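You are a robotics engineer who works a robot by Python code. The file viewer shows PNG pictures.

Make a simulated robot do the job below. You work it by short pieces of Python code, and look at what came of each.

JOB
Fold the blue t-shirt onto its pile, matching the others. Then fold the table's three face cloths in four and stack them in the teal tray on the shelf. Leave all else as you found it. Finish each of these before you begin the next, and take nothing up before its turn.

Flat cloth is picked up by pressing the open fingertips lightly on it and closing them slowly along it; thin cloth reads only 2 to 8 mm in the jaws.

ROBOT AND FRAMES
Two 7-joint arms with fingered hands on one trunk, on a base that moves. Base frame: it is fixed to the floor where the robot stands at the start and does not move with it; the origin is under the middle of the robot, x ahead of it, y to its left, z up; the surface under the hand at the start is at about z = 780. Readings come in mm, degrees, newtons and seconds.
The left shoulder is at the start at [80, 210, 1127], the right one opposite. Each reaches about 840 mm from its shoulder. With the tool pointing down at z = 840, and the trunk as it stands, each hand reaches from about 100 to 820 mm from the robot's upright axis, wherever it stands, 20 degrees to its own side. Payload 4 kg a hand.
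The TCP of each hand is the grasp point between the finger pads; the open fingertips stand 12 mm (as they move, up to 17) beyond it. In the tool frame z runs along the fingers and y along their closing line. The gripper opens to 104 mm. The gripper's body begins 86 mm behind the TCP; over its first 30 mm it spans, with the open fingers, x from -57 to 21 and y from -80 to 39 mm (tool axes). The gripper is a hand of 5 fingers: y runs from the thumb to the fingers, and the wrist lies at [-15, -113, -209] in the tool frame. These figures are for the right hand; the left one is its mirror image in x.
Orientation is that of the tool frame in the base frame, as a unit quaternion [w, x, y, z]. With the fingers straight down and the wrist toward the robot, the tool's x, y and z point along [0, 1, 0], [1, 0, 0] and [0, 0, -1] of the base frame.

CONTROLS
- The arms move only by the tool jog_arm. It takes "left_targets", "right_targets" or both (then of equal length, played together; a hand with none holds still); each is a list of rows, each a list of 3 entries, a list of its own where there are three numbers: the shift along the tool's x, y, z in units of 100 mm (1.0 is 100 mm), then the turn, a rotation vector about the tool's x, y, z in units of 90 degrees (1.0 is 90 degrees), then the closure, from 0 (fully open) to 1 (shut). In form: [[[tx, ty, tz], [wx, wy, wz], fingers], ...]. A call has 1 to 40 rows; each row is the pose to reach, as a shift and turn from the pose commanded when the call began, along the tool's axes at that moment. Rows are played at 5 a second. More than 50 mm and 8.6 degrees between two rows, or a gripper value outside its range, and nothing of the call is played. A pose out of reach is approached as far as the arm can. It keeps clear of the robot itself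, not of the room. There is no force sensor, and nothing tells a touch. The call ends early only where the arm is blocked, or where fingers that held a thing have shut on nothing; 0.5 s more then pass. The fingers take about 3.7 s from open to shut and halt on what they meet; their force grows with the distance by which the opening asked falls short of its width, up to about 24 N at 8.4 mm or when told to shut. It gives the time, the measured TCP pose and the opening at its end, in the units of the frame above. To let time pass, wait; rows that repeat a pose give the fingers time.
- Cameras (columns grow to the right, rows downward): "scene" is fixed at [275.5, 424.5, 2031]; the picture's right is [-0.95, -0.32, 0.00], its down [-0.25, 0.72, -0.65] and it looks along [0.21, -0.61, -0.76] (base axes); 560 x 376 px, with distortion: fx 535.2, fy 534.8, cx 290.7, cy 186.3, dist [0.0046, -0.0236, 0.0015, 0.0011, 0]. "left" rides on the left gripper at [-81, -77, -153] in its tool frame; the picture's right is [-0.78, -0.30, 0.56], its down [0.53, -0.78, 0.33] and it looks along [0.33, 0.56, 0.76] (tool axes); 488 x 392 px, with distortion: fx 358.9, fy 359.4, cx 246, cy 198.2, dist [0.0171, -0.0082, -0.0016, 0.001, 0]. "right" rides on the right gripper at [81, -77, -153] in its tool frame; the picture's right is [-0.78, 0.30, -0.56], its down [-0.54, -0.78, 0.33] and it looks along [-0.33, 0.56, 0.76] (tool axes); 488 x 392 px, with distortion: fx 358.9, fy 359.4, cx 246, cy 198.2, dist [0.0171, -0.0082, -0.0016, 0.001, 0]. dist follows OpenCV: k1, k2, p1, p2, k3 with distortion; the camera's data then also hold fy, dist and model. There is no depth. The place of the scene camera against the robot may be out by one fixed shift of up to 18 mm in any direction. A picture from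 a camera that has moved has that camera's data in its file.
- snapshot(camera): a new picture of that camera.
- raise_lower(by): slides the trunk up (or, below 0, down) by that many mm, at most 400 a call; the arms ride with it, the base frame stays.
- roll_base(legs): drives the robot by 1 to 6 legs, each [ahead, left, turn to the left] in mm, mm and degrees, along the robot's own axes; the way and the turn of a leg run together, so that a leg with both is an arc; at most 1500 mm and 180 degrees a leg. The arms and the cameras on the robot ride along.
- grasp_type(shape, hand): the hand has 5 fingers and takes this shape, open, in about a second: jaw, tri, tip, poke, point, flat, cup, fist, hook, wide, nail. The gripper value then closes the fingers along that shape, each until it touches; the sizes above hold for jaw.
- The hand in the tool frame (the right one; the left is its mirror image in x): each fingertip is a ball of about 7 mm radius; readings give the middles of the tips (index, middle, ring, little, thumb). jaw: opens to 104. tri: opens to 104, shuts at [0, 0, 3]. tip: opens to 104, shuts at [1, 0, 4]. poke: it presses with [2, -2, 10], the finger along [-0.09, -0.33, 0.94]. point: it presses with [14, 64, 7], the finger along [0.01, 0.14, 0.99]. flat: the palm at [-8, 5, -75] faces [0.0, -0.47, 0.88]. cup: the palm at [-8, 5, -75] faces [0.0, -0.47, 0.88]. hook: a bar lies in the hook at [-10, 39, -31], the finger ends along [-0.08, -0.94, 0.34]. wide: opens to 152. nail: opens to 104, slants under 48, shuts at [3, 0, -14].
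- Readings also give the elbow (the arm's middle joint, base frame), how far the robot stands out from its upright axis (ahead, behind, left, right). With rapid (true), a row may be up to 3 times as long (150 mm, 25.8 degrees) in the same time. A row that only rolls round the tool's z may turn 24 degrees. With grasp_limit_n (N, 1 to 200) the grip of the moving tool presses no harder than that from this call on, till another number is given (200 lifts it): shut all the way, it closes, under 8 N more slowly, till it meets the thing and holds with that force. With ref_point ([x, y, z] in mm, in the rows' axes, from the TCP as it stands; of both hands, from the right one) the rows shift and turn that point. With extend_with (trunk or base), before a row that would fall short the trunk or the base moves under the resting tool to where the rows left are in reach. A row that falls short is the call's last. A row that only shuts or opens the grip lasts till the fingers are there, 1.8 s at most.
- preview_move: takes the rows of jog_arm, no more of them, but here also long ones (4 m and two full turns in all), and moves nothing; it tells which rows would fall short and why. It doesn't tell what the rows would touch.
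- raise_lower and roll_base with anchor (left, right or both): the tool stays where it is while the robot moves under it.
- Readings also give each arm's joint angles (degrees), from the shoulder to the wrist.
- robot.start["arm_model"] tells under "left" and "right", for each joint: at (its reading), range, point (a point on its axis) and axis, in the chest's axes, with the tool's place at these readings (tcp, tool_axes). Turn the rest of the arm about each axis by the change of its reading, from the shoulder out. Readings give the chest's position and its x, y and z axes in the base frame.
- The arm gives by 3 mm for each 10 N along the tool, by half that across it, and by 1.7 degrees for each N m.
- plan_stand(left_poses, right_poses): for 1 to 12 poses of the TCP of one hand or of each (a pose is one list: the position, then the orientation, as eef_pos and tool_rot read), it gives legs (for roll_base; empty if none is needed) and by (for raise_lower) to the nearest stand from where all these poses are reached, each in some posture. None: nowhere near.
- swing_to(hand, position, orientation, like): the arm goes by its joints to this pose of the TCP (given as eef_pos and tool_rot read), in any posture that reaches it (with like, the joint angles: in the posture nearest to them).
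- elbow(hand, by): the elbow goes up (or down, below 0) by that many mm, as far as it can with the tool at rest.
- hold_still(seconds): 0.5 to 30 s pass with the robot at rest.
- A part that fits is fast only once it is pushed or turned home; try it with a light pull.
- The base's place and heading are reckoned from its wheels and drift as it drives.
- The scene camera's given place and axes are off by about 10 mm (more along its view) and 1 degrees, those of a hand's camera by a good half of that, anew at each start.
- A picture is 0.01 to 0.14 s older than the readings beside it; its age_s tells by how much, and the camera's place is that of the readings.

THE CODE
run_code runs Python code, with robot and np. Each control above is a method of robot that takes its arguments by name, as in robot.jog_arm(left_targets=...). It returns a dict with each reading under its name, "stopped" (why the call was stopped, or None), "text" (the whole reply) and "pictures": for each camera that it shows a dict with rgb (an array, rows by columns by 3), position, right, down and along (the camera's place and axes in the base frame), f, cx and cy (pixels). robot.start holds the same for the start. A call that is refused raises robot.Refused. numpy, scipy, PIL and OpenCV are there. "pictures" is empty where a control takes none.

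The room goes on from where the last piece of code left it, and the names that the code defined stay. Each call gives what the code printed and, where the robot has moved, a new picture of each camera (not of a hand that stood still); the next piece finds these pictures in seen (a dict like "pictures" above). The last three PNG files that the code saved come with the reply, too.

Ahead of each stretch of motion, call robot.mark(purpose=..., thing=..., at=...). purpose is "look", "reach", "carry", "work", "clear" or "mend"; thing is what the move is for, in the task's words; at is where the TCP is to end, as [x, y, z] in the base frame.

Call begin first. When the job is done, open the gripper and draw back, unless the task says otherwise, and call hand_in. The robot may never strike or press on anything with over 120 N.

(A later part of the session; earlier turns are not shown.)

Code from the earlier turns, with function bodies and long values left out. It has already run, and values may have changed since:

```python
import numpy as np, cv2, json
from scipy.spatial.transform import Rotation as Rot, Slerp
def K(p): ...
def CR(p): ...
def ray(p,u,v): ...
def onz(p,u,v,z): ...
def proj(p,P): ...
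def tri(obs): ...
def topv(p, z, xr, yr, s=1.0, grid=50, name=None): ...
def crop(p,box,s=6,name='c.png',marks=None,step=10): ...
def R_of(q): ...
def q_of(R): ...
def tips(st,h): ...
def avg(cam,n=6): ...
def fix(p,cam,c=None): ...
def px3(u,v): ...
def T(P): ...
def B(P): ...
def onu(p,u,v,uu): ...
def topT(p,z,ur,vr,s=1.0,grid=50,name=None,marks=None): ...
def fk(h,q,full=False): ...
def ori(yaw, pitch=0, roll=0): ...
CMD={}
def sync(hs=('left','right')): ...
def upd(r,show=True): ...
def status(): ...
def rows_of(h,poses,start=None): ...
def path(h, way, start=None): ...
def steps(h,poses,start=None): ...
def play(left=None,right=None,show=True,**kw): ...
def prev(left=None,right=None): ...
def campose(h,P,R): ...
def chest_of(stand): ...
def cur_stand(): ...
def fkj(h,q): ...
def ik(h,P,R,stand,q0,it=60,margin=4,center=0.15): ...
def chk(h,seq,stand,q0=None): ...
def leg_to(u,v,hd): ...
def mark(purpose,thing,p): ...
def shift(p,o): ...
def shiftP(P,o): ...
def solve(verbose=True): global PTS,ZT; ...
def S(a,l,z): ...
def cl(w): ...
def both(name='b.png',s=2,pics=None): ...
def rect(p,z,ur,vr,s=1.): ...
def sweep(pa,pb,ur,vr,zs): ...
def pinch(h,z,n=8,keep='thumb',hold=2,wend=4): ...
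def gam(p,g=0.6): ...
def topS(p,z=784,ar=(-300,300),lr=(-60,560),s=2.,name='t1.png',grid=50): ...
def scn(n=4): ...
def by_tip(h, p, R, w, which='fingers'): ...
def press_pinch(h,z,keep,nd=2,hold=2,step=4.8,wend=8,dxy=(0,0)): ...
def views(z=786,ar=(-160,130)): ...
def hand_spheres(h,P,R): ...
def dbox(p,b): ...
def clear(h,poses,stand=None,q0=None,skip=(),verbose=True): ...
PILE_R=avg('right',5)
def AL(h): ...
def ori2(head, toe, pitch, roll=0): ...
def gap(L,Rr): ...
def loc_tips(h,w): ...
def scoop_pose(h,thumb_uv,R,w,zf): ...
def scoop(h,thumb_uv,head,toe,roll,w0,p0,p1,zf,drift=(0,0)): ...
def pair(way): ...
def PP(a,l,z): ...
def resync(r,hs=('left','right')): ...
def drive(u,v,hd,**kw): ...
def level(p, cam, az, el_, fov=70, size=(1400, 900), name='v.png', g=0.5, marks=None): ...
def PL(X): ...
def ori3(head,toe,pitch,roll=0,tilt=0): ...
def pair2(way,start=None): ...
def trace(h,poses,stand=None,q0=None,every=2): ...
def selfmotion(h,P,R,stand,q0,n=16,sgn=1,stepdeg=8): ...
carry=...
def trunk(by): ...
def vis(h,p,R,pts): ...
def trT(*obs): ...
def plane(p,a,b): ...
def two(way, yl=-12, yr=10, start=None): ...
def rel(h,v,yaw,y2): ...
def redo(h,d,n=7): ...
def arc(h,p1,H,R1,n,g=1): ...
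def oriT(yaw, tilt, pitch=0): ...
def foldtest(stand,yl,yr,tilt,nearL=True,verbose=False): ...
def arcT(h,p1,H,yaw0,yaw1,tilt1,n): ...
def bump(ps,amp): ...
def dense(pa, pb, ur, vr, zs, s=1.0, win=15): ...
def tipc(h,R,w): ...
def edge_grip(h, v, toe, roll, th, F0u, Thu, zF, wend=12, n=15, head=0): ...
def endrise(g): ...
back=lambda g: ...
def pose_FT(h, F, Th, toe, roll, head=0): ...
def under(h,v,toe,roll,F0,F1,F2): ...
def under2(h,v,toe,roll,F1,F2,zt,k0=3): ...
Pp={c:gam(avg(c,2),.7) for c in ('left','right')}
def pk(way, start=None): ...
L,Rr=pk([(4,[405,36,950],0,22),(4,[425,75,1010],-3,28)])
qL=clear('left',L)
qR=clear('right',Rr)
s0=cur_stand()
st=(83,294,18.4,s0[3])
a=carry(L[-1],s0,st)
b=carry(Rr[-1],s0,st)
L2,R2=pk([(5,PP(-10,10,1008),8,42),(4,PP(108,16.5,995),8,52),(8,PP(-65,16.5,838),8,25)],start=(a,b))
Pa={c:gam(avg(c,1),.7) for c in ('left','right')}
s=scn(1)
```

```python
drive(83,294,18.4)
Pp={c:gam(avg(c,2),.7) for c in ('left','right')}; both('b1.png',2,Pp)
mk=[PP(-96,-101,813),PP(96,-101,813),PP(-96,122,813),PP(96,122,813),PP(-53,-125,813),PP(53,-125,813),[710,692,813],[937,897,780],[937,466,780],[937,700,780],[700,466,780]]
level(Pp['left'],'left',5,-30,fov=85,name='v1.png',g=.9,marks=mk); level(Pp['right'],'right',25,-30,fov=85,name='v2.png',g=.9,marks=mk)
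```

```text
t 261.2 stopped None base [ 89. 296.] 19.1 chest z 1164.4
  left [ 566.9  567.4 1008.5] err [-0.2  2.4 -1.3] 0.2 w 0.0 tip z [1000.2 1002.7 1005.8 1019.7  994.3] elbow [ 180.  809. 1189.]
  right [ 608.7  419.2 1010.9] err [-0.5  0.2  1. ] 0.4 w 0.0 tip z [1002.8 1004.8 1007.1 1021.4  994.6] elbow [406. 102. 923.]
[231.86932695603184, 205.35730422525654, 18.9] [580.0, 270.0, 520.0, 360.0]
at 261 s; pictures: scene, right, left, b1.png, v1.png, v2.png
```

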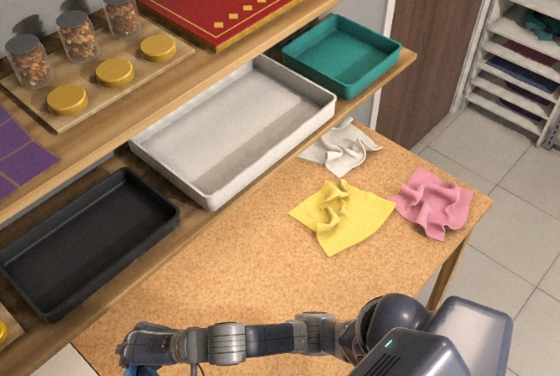

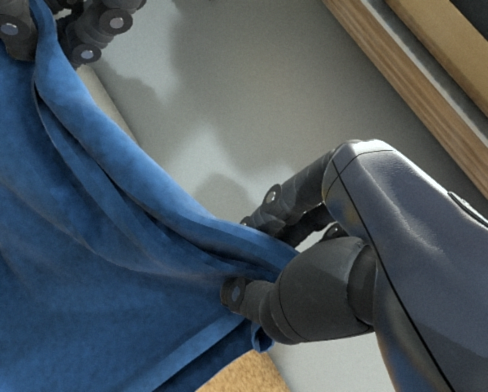

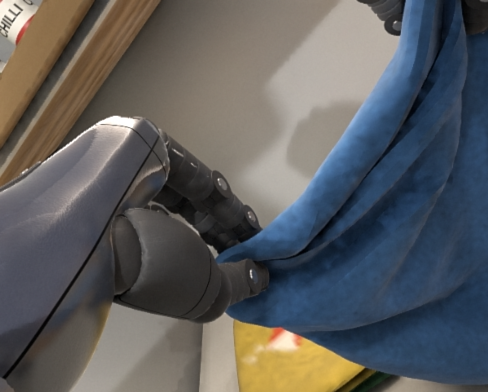

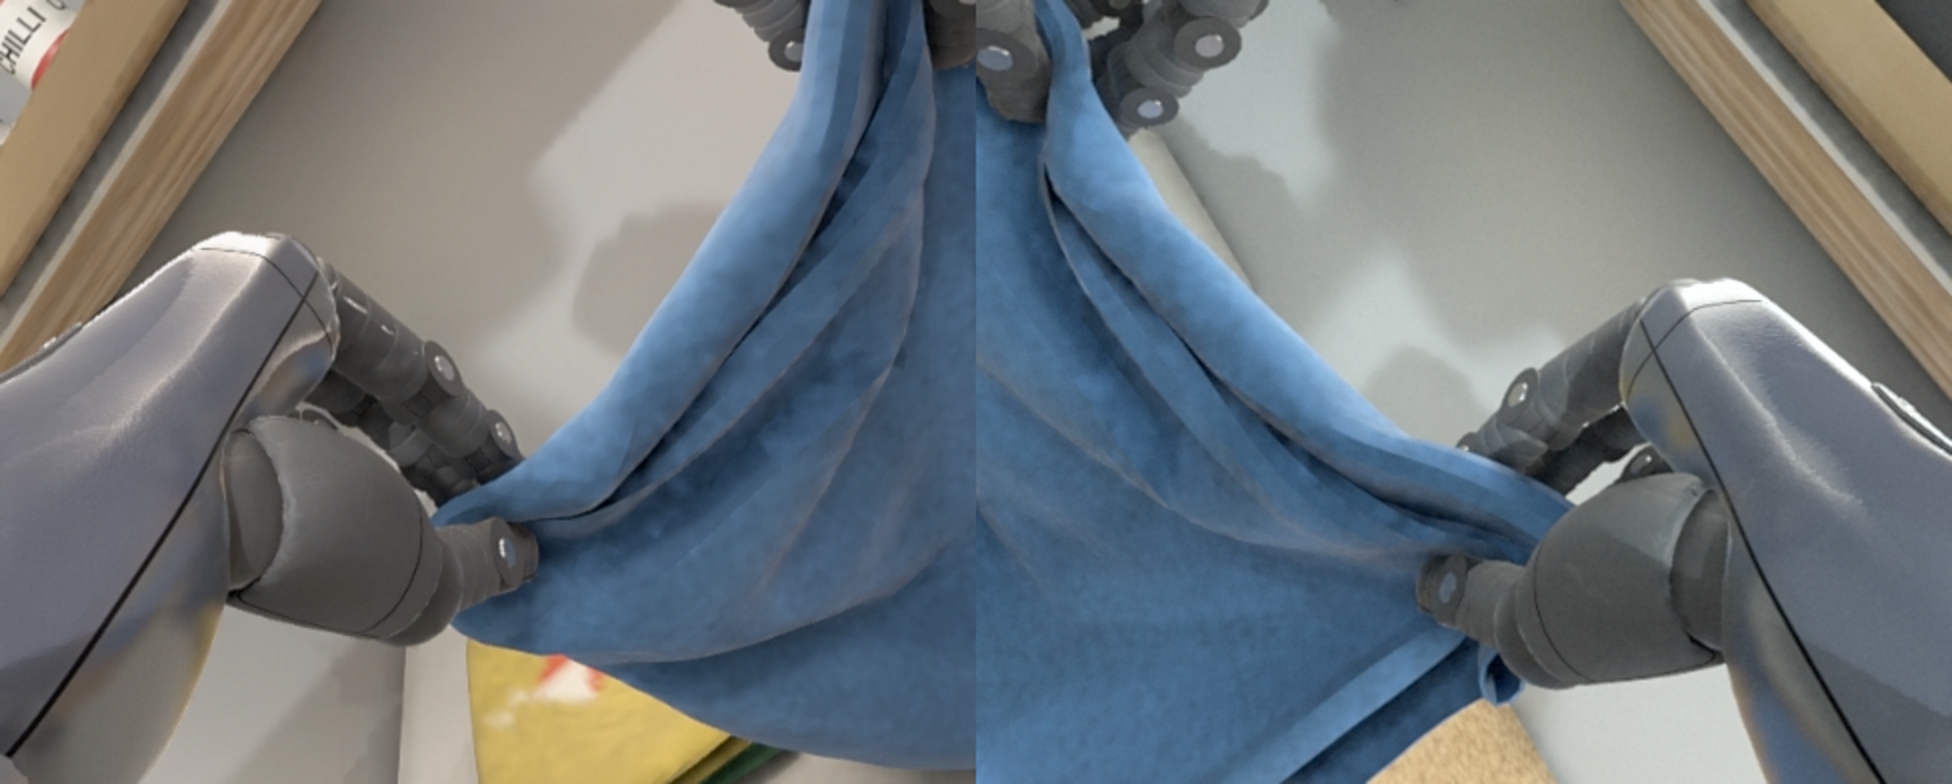

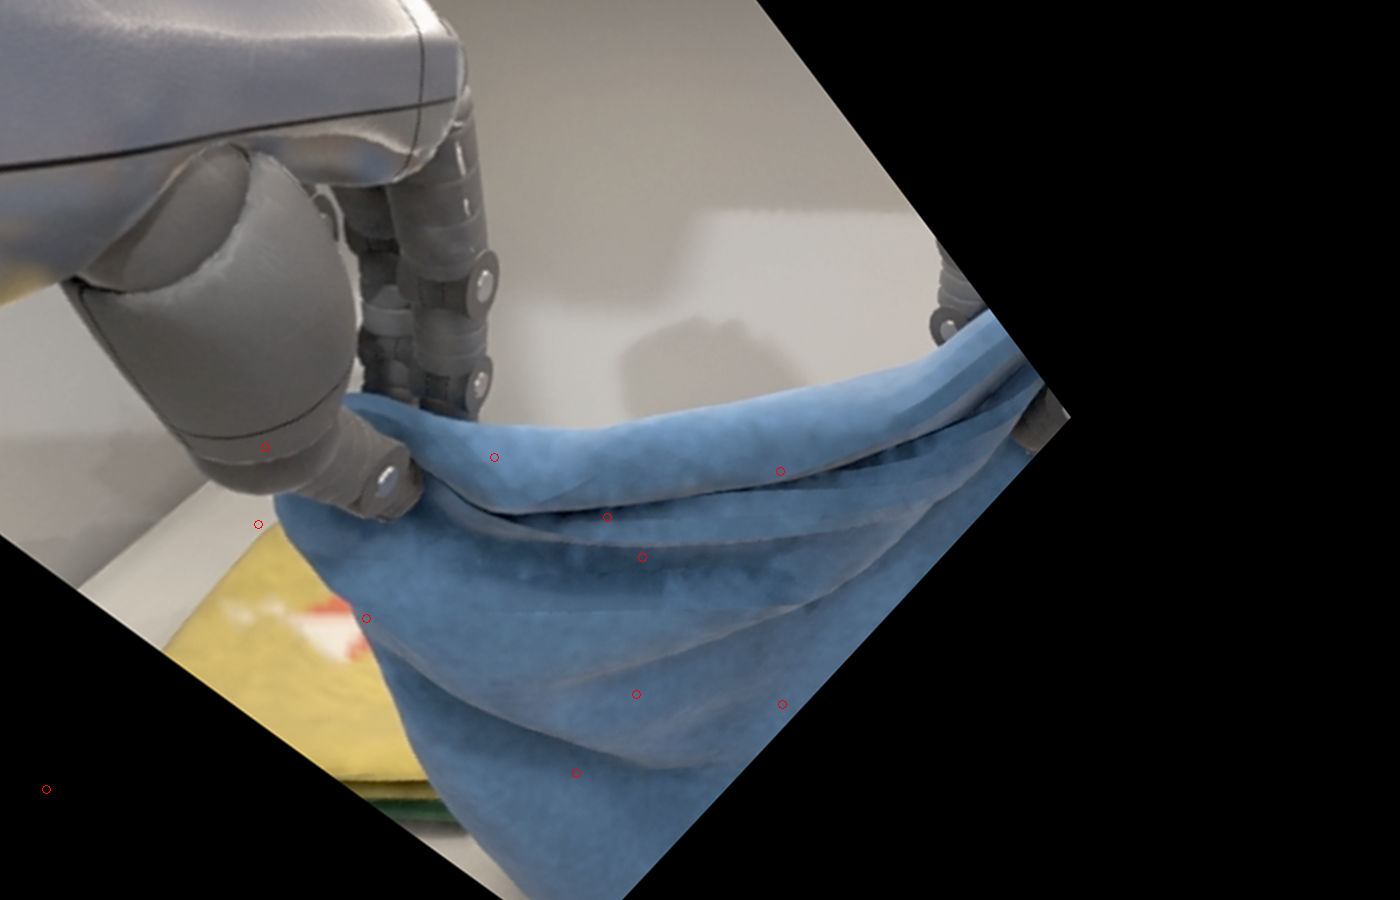

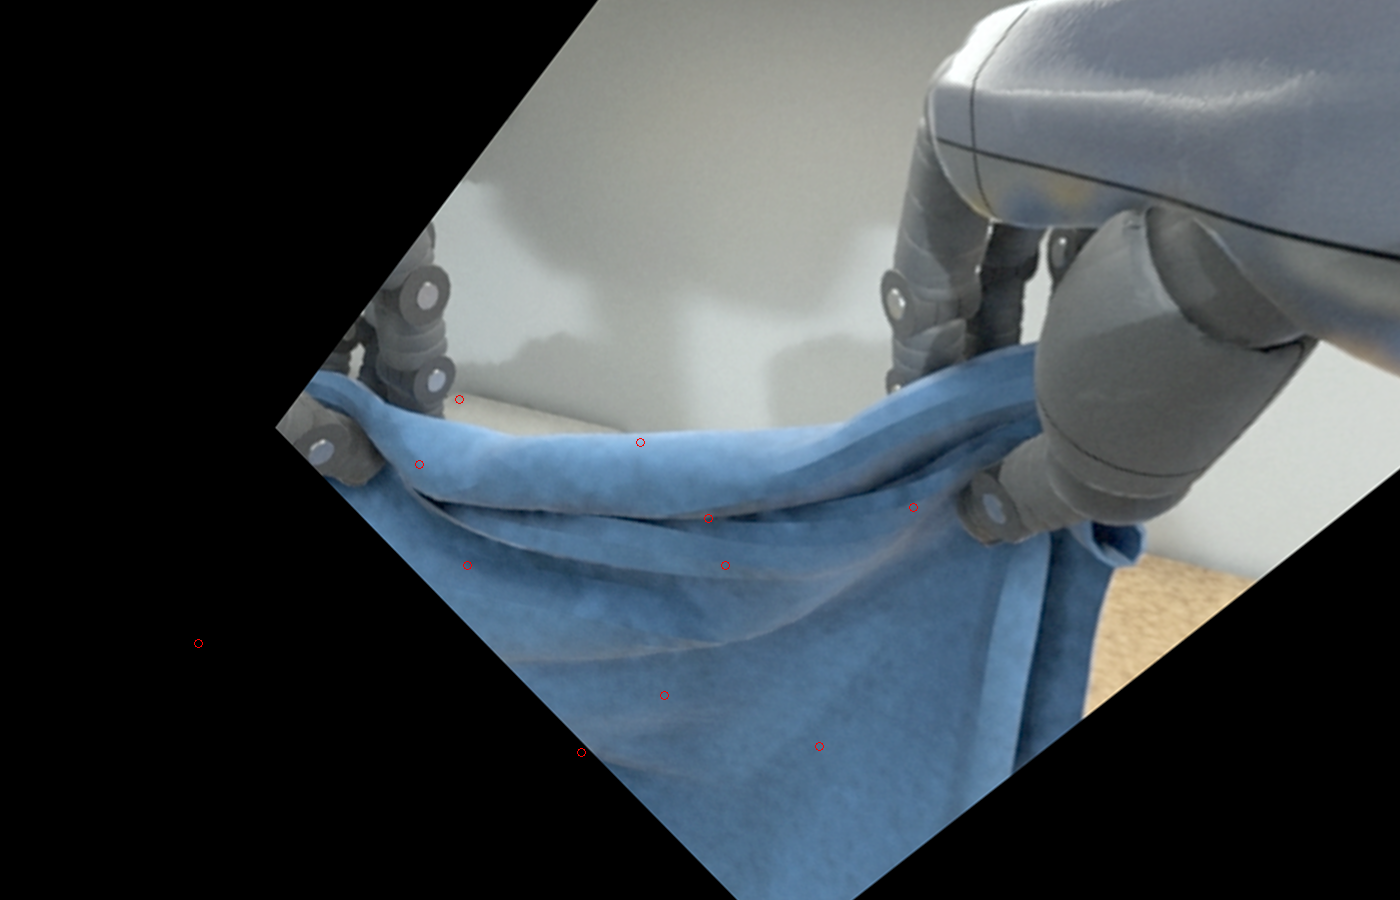

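```python
mk=[PP(a,l,813) for a,l in ((-96,-101),(96,-101),(-96,122),(96,122),(0,122),(-96,0),(-96,60),(-96,-50))]+[[710,692,813]]
pl_h=fix(Pp['left'],'left')
topT(pl_h,813,(560,850),(560,900),3.2,grid=25,name='t1.png',marks=mk)
topT(fix(PILE_R,'right') if 'rgb' in PILE_R else pl_h,813,(560,850),(500,900),3,grid=25,name='t2.png',marks=mk)
```

```text
at 261 s; pictures: t1.png, t2.png
```

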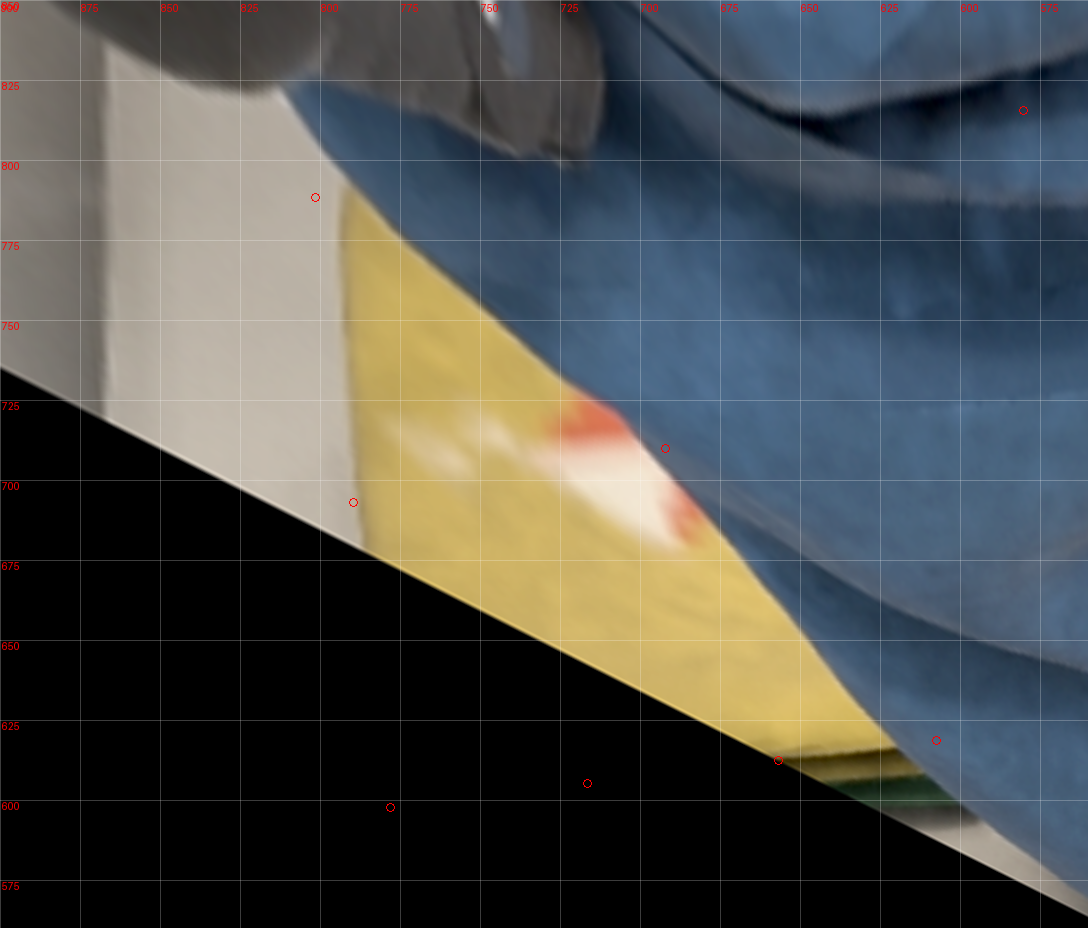

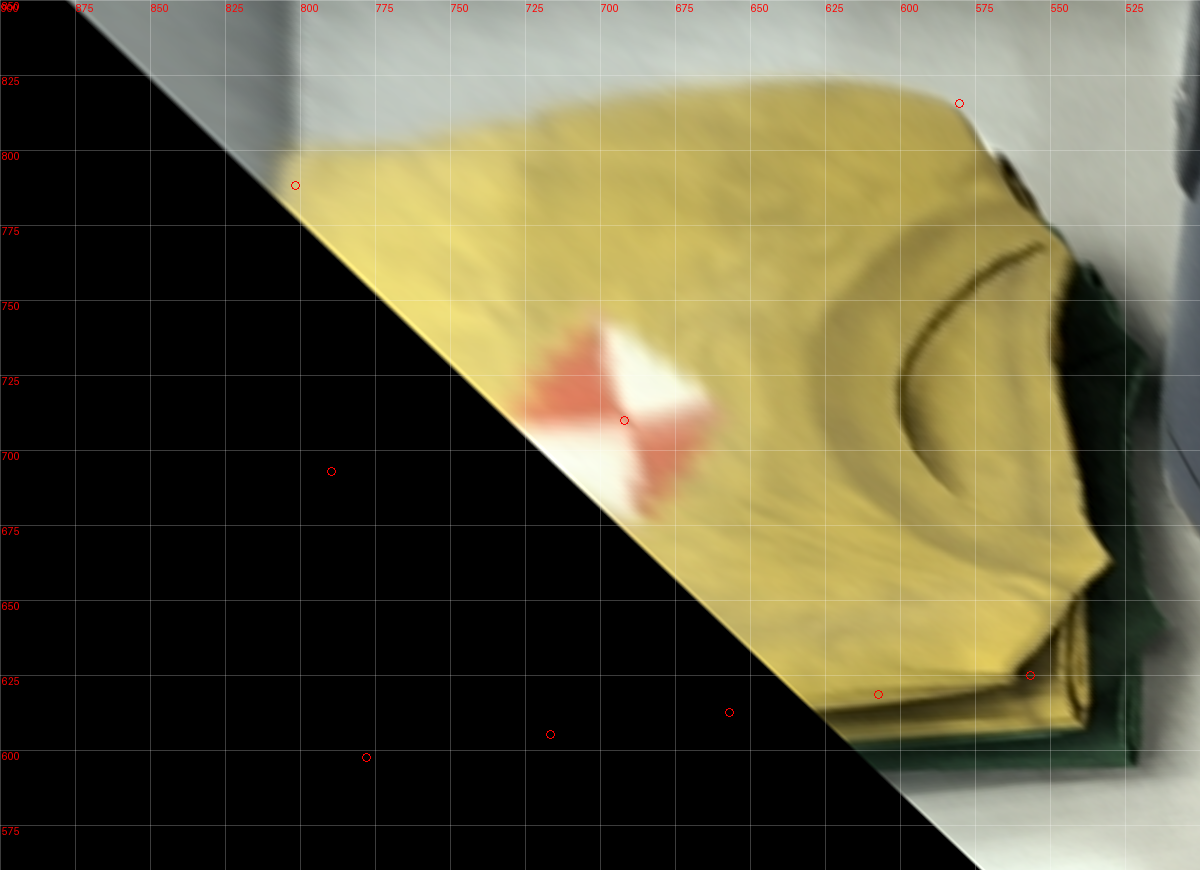

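```python
def pk(way,start=None):
    wl=[];wr=[]
    for n,m,hd,pit,hs in way:
        d=Rot.from_euler('z',hd,degrees=True).apply([0,hs,0])
        wl.append((n,np.array(m)+d,ori2(hd,-22,pit,-3),1)); wr.append((n,np.array(m)-d,ori2(hd,22,pit,3),1))
    return path('left',wl,start and start[0]),path('right',wr,start and start[1])
L,Rr=pk([(5,PP(-20,-25,1010),9,42,77),(6,PP(104,11,1000),7,52,78),(2,PP(104,11,985),7,52,78)])
L2,R2=pk([(4,PP(45,11,945),7,46,78),(4,PP(-20,11,885),7,36,78),(4,PP(-62,11,842),7,26,79)],start=(L[-1],Rr[-1]))
qL=clear('left',L+L2); qR=clear('right',Rr+R2); print(steps('left',L+L2),steps('right',Rr+R2)); rr=prev(L+L2,Rr+R2)
if 'every row' in rr['text']:
    play(L+L2,Rr+R2)
    Pp={c:gam(avg(c,3),.7) for c in ('left','right')}; both('b1.png',2,Pp)
    mk=[PP(a,l,813) for a,l in ((-96,-120),(96,-101),(-96,122),(96,122),(0,122),(-96,0),(96,0))]
    topT(fix(Pp['left'],'left'),825,(560,870),(500,860),3,grid=25,name='t1.png',marks=mk); topT(fix(Pp['right'],'right'),825,(560,870),(500,860),3,grid=25,name='t2.png',marks=mk)
```

```text
left ik err 0.0 {'shelf': (21, 4, 5), 'sidewall': (23, 2, 14)} q [  51.   78. -113.   65.  -16.   11.   91.]
right ik err 0.0 {'shelf': (18, 2, 5)} q [-15.  42. -41.  63. -24. -56.  52.]
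(np.float64(50.3), np.float64(3.1)) (np.float64(46.4), np.float64(3.1))
every row is in reach
left fingertips at the last pose, as now bent (base frame): [[876.0, 446.0, 841.0], [888.0, 457.0, 843.0], [891.0, 474.0, 846.0], [896.0, 487.0, 859.0], [870.0, 461.0, 835.0]]
right fingertips at the last pose, as now bent (base frame): [[839.0, 306.0, 843.0], [841.0, 289.0, 845.0], [836.0, 272.0, 848.0], [832.0, 258.0, 861.0], [823.0, 296.0, 836.0]]
Traceback (most recent call last):
  File "code124", line 12, in <module>
    play(L+L2,Rr+R2)
    ~~~~^^^^^^^^^^^^
  File "code9", line 48, in play
    a,b=steps(h,v); assert kw.get('rapid') or (a<=50 and b<=8.6),(h,a,b)
                           ^^^^^^^^^^^^^^^^^^^^^^^^^^^^^^^^^^^^^
AssertionError: ('left', np.float64(50.3), np.float64(3.1))
at 263 s; pictures: scene
```

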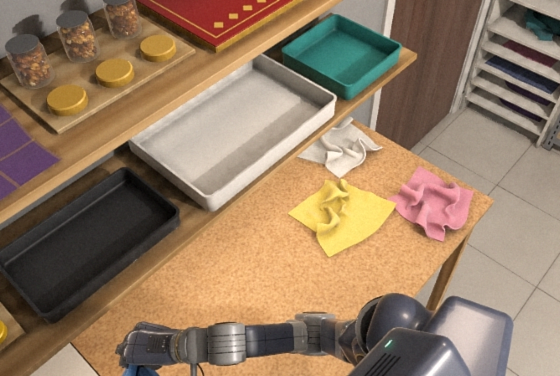

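```python
L,Rr=pk([(7,PP(-20,-25,1008),9,42,77),(6,PP(104,11,1000),7,52,78),(2,PP(104,11,985),7,52,78)])
L2,R2=pk([(4,PP(45,11,945),7,46,78),(4,PP(-20,11,885),7,36,78),(4,PP(-62,11,842),7,26,79)],start=(L[-1],Rr[-1]))
print(steps('left',L+L2),steps('right',Rr+R2))
play(L+L2,Rr+R2)
Pp={c:gam(avg(c,3),.7) for c in ('left','right')}; both('b1.png',2,Pp)
mk=[PP(a,l,813) for a,l in ((-96,-120),(96,-101),(-96,122),(96,122),(0,122),(-96,0),(96,0))]
topT(fix(Pp['left'],'left'),825,(560,870),(500,860),3,grid=25,name='t1.png',marks=mk); topT(fix(Pp['right'],'right'),825,(560,870),(500,860),3,grid=25,name='t2.png',marks=mk)
```

```text
(np.float64(36.1), np.float64(2.5)) (np.float64(33.2), np.float64(2.5))
t 268.9 stopped None base [ 89. 296.] 19.1 chest z 1164.2
  left [634.9 753.7 841. ] err [-0.4  3.4 -1. ] 0.5 w 0.0 tip z [831.8 833.9 836.6 850.1 826. ] elbow [ 186.  807. 1136.]
  right [654.  595.6 845. ] err [-0.5  2.1  3. ] 0.3 w 0.0 tip z [836.3 837.3 842.1 854.1 828.6] elbow [409. 216. 942.]
at 269 s; pictures: scene, right, left, b1.png, t1.png, t2.png
```

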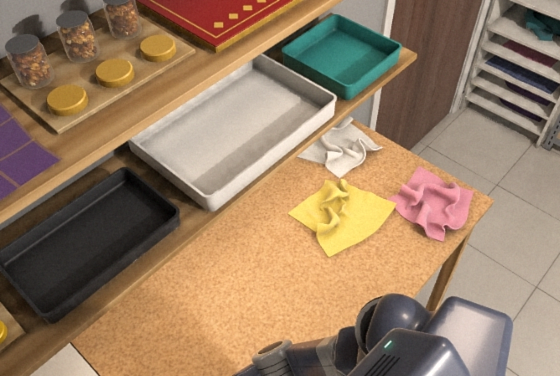

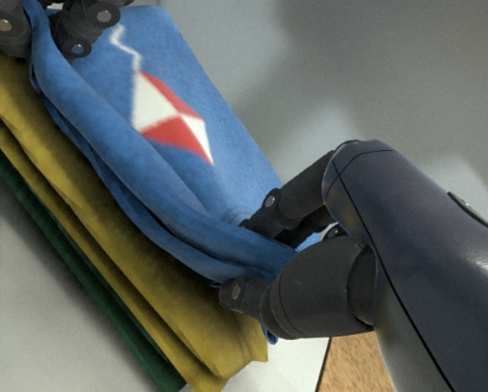

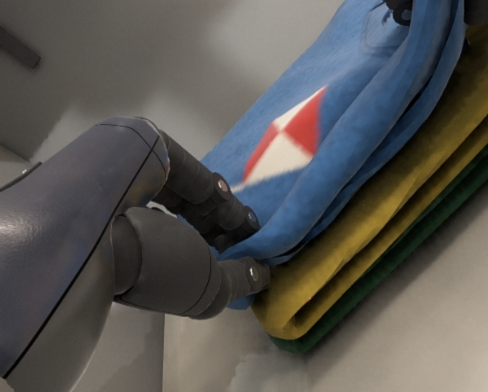

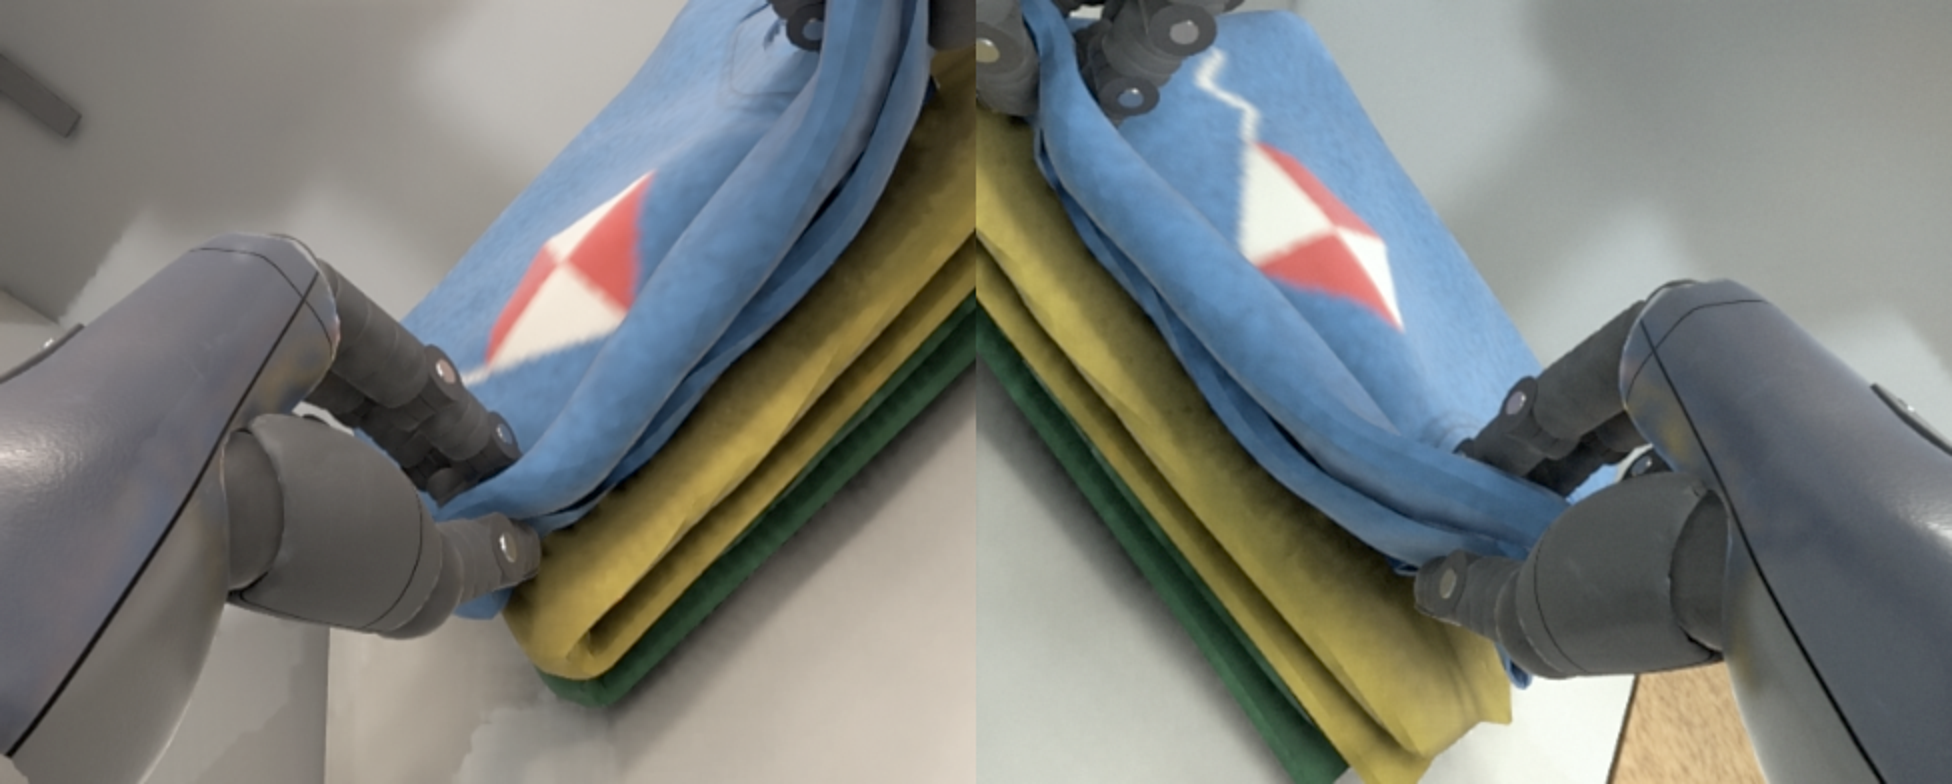

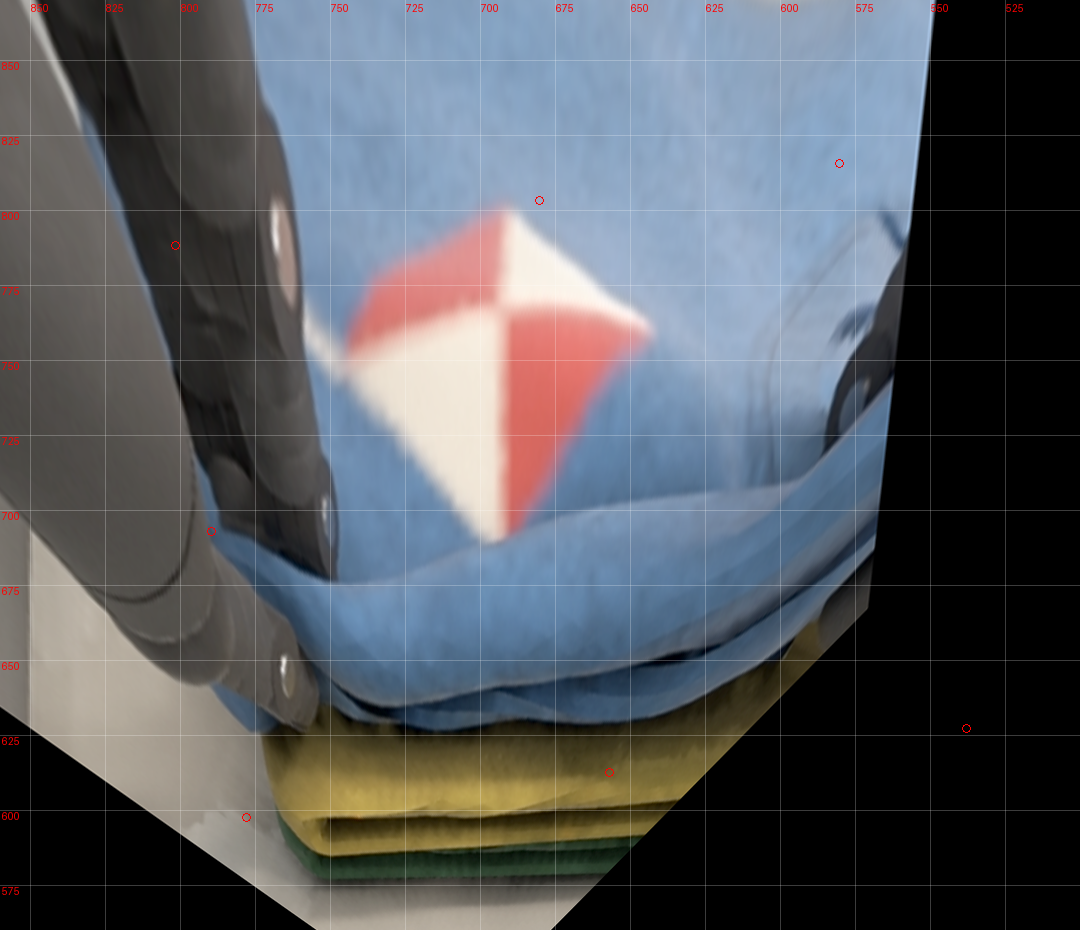

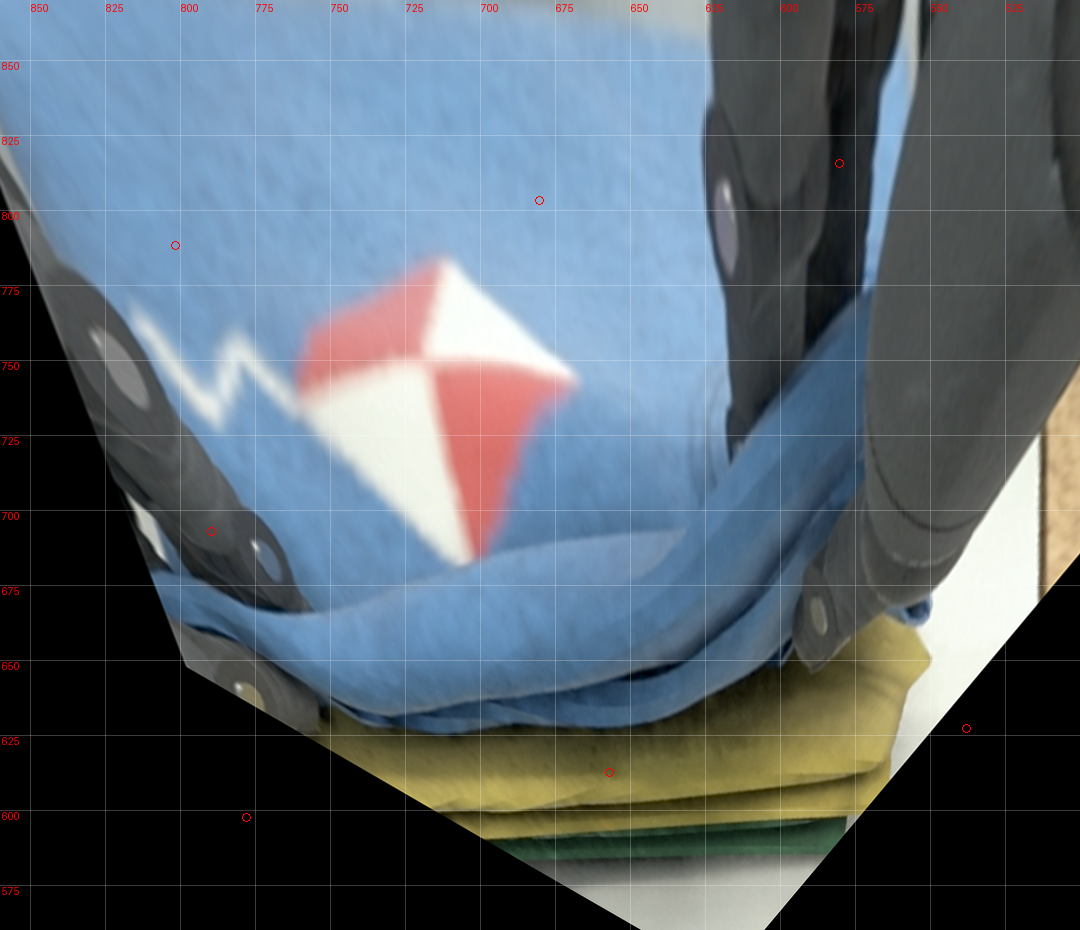

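```python
pl_h=fix(Pp['left'],'left'); pr_h=fix(Pp['right'],'right')
def trP(*obs):
    X,res=tri(obs); return PL(X),res
print('kite c',trP((pl_h,281,131),(pr_h,181,115)))
print('kite top',trP((pl_h,327,85),(pr_h,213,165)))
print('kite far',trP((pl_h,273,122),(pr_h,204,120)))
print('kite bot',trP((pl_h,243,184),(pr_h,138,71)))
zb,cb_=dense(pl_h,pr_h,(590,860),(540,830),np.arange(800,875,1.0),1.5,23)
print('   ',[v for v in range(810,550,-20)])
for u in range(840,590,-20):
    print(u,[int(zb[int((860-u)*1.5),int((830-v)*1.5)]) if cb_[int((860-u)*1.5),int((830-v)*1.5)]>.45 else 0 for v in range(810,550,-20)])
for z in (835,845,855): print(z,PL(onz(pr_h,160,7,z)),PL(onz(pr_h,225,105,z)),PL(onz(pr_h,281,182,z)),PL(onz(pl_h,203,160,z)),PL(onz(pl_h,280,80,z)),PL(onz(pl_h,340,5,z)))
```

```text
kite c (array([-14.,  27., 853.]), array([0.6, 0.6]))
kite top (array([-23., -10., 852.]), array([0.7, 0.7]))
kite far (array([ 21.,  21., 849.]), array([0.3, 0.3]))
kite bot (array([ -6.,  68., 847.]), array([1., 1.]))
    [810, 790, 770, 750, 730, 710, 690, 670, 650, 630, 610, 590, 570]
840 [811, 0, 820, 0, 819, 827, 0, 0, 0, 854, 866, 0, 0]
820 [821, 801, 831, 0, 832, 0, 0, 0, 0, 0, 0, 858, 0]
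800 [845, 0, 0, 0, 804, 0, 0, 0, 0, 0, 874, 858, 833]
780 [857, 0, 0, 0, 0, 0, 820, 0, 0, 0, 860, 858, 835]
760 [856, 832, 816, 802, 847, 844, 862, 0, 0, 823, 0, 857, 0]
740 [0, 855, 0, 817, 825, 861, 0, 0, 0, 0, 0, 0, 0]
720 [0, 0, 874, 0, 834, 868, 0, 0, 0, 801, 0, 0, 0]
700 [0, 0, 852, 0, 850, 0, 853, 855, 0, 806, 0, 808, 0]
680 [0, 0, 0, 0, 847, 847, 851, 849, 0, 847, 0, 0, 0]
660 [0, 0, 0, 0, 0, 844, 842, 861, 824, 810, 817, 0, 0]
640 [0, 0, 0, 860, 0, 0, 0, 0, 861, 840, 852, 0, 0]
620 [0, 0, 0, 0, 854, 810, 815, 831, 816, 814, 0, 0, 0]
600 [0, 0, 0, 0, 855, 0, 841, 819, 822, 0, 0, 0, 0]
835 [170. 170. 835.] [128.  38. 835.] [111. -56. 835.] [164.  85. 835.] [125. -28. 835.] [ 126. -118.  835.]
845 [134. 152. 845.] [ 96.  32. 845.] [ 80. -53. 845.] [126.  82. 845.] [ 91. -20. 845.] [  92. -101.  845.]
855 [ 98. 134. 855.] [ 64.  26. 855.] [ 49. -51. 855.] [ 87.  79. 855.] [ 56. -11. 855.] [ 57. -84. 855.]
at 269 s; pictures: none, as the robot has not moved
```

```python
def pkw(way):
    wl=[];wr=[]
    for n,m,hd,pit,hs,g in way:
        d=Rot.from_euler('z',hd,degrees=True).apply([0,hs,0])
        wl.append((n,np.array(m)+d,ori2(hd,-22,pit,-3),g)); wr.append((n,np.array(m)-d,ori2(hd,22,pit,3),g))
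    return path('left',wl),path('right',wr)
L,Rr=pkw([(3,PP(-69,7,841),7,26,79,1),(5,PP(-72,7,843),7,24,79,cl(32)),(2,PP(-84,7,856),7,20,79,cl(36)),(3,PP(-100,7,895),7,12,80,cl(40)),(5,PP(-75,0,975),7,2,84,cl(44))])
clear('left',L); clear('right',Rr); rr=prev(L,Rr)
if 'every row' in rr['text']:
    mark('clear','blue t-shirt',PP(-75,0,975))
    play(L,Rr)
    Pp={c:gam(avg(c,4),.7) for c in ('left','right')}; both('b1.png',2,Pp)
    pl_h=fix(Pp['left'],'left'); pr_h=fix(Pp['right'],'right')
    topT(pl_h,835,(560,870),(500,860),3,grid=25,name='t1.png',marks=mk); topT(pr_h,835,(560,870),(500,860),3,grid=25,name='t2.png',marks=mk)
```

```text
left ik err 0.2 {'shelf': (28, 17, 6), 'sidewall': (30, 9, 14)} q [  41.  105. -115.   60.  -41.   42.  147.]
right ik err 0.0 {'shelf': (12, 17, 8)} q [-13.  63. -33.  65.  12. -85.  33.]
every row is in reach
left fingertips at the last pose, as now bent (base frame): [[861.0, 443.0, 971.0], [872.0, 455.0, 970.0], [876.0, 472.0, 973.0], [887.0, 484.0, 985.0], [853.0, 458.0, 970.0]]
right fingertips at the last pose, as now bent (base frame): [[821.0, 295.0, 973.0], [822.0, 276.0, 973.0], [818.0, 259.0, 977.0], [820.0, 244.0, 988.0], [803.0, 286.0, 972.0]]
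t 279.3 stopped None base [ 89. 296.] 19.1 chest z 1164.4
  left [622.3 745.4 974.8] err [-0.8  2.6 -0.2] 0.5 w 43.6 tip z [965.9 964.5 968.6 980.1 962.9] elbow [ 208.  792. 1232.]
  right [642.5 576.5 977.8] err [-1.1  0.4  2.8] 0.6 w 42.6 tip z [969.1 968.2 971.2 982.4 965.8] elbow [ 455.  255. 1017.]
at 279 s; pictures: scene, right, left, b1.png, t1.png, t2.png
```

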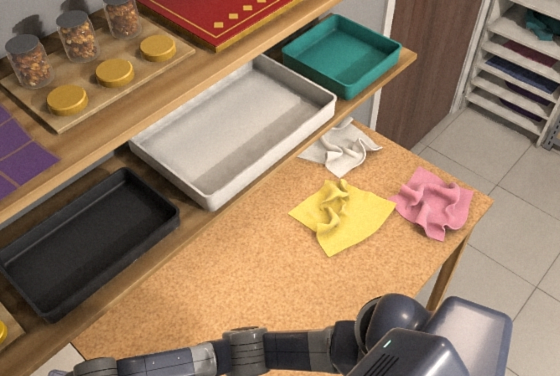

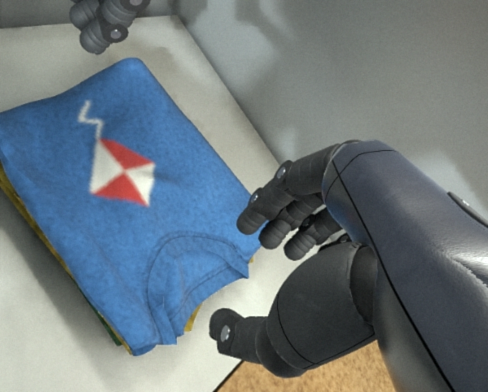

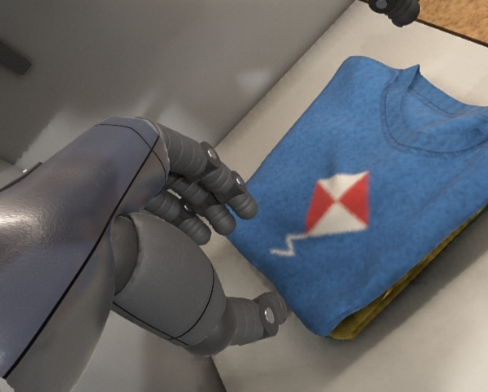

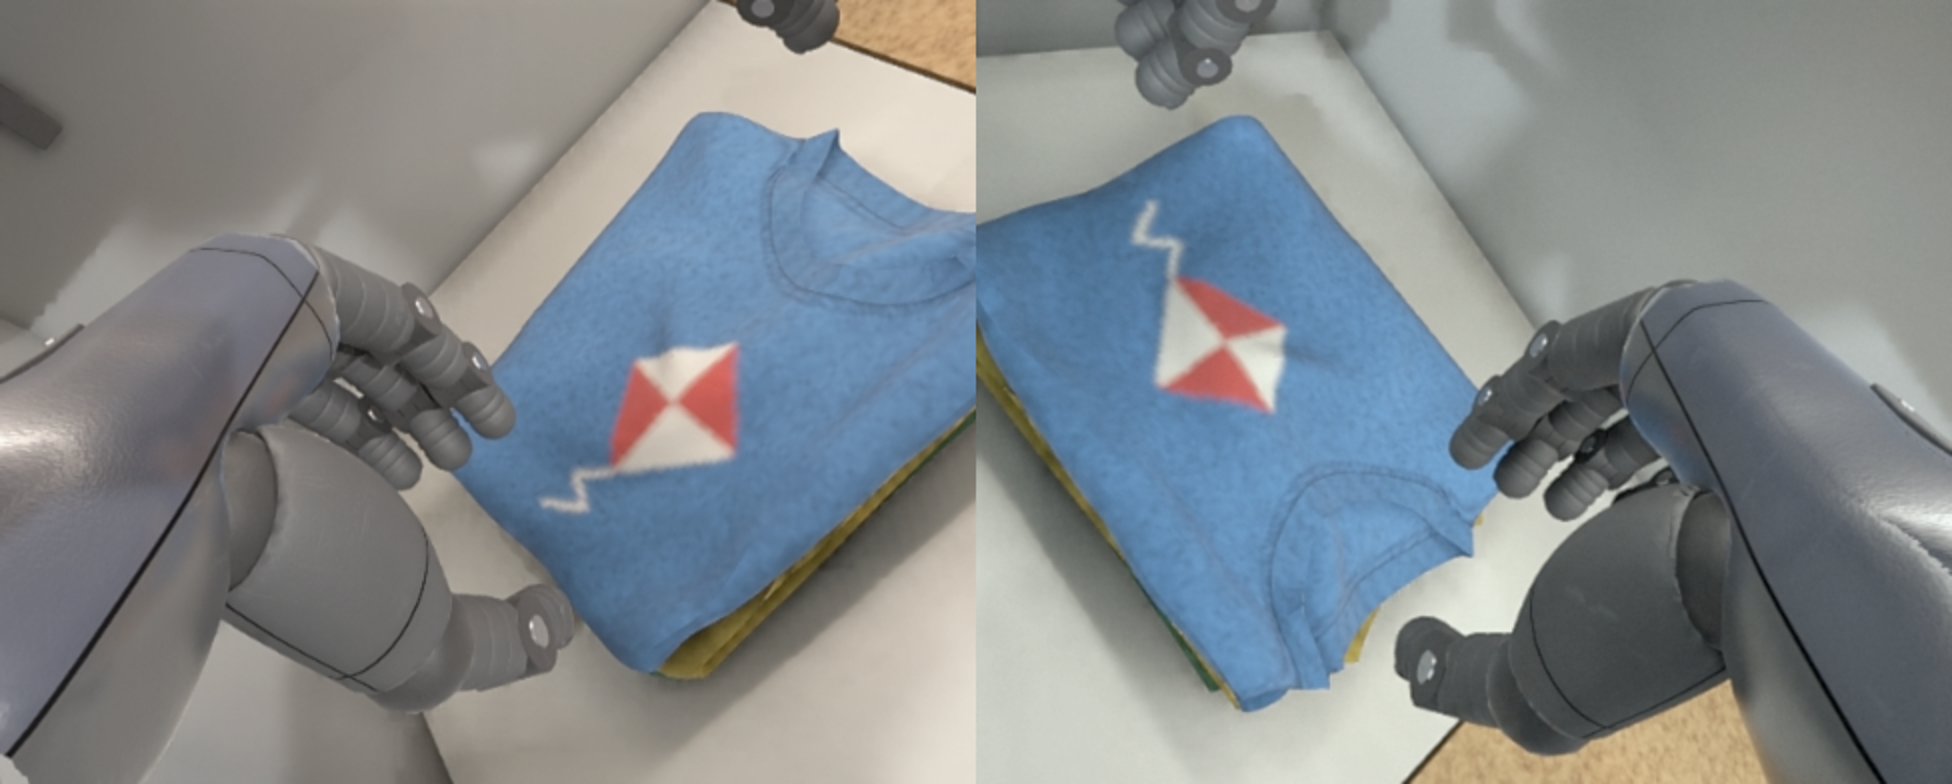

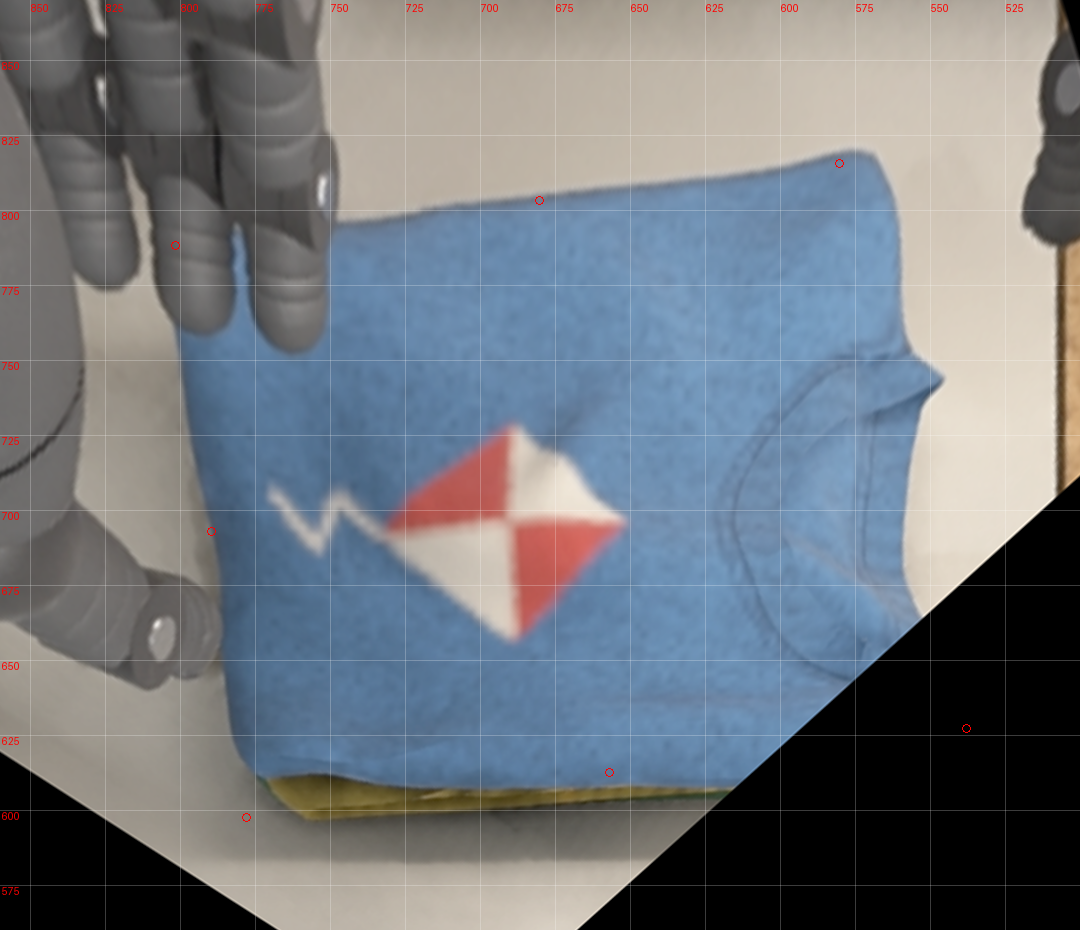

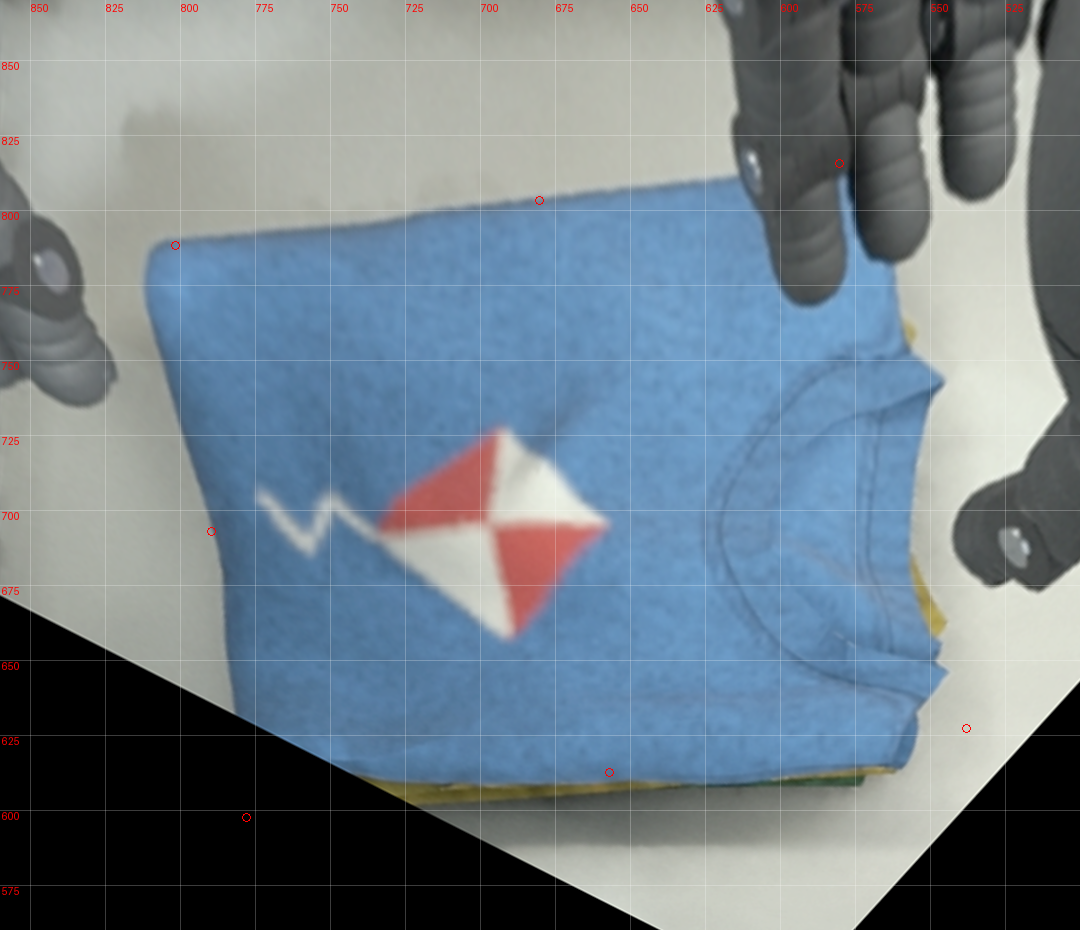

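```python
zb,cb_=dense(pl_h,pr_h,(590,860),(540,830),np.arange(805,865,1.0),1.5,27)
print('   ',[v for v in range(800,550,-20)])
for u in range(810,600,-20):
    print(u,[int(zb[int((860-u)*1.5),int((830-v)*1.5)]) if cb_[int((860-u)*1.5),int((830-v)*1.5)]>.35 else 0 for v in range(800,550,-20)])
print('kite c',trP((pl_h,335,201),(pr_h,125,172)),'top',trP((pl_h,368,172),(pr_h,148,206)),'far',trP((pl_h,318,181),(pr_h,155,163)),'near',trP((pl_h,368,228),(pr_h,90,193)))
print('tip',trP((pl_h,418,65),(pr_h,248,277)),'tail',trP((pl_h,272,251),(pr_h,88,101)))
PILE_DONE=(pl_h,pr_h)
```

```text
[800, 780, 760, 740, 720, 700, 680, 660, 640, 620, 600, 580, 560]
810 [0, 0, 0, 809, 836, 838, 841, 843, 845, 829, 0, 0, 0]
790 [0, 0, 0, 838, 856, 858, 861, 864, 855, 847, 0, 0, 0]
770 [844, 0, 0, 853, 854, 864, 864, 849, 845, 843, 0, 0, 839]
750 [852, 0, 0, 853, 853, 848, 846, 847, 846, 843, 842, 839, 834]
730 [848, 855, 849, 851, 852, 849, 846, 847, 845, 843, 842, 840, 828]
710 [838, 0, 846, 846, 811, 849, 849, 850, 845, 843, 842, 832, 828]
690 [0, 833, 846, 842, 841, 853, 853, 850, 849, 848, 844, 833, 828]
670 [0, 831, 842, 841, 838, 838, 845, 854, 852, 851, 848, 843, 0]
650 [0, 828, 834, 834, 836, 838, 841, 844, 844, 842, 842, 0, 0]
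630 [0, 0, 0, 836, 838, 841, 843, 845, 846, 846, 0, 0, 0]
610 [0, 0, 0, 0, 0, 0, 805, 0, 0, 0, 0, 0, 0]
kite c (array([-16.,  25., 848.]), array([0.3, 0.3])) top (array([-23., -12., 850.]), array([0.5, 0.5])) far (array([ 17.,  19., 843.]), array([0.8, 0.8])) near (array([-51.,  26., 840.]), array([0.8, 0.8]))
tip (array([  22., -127.,  833.]), array([0.2, 0.2])) tail (array([  1.,  97., 848.]), array([0.5, 0.5]))
at 279 s; pictures: none, as the robot has not moved
```

```python
s=scn(10)
topT(gam(s,.9),784,(300,950),(-660,-80),2,name='t.png')
crop(gam(s,.9),(280,105,500,265),6,'c1.png')
crop(gam(s,.9),(265,0,430,115),8,'c2.png')
```

```text
at 279 s; pictures: t.png, c1.png, c2.png
```

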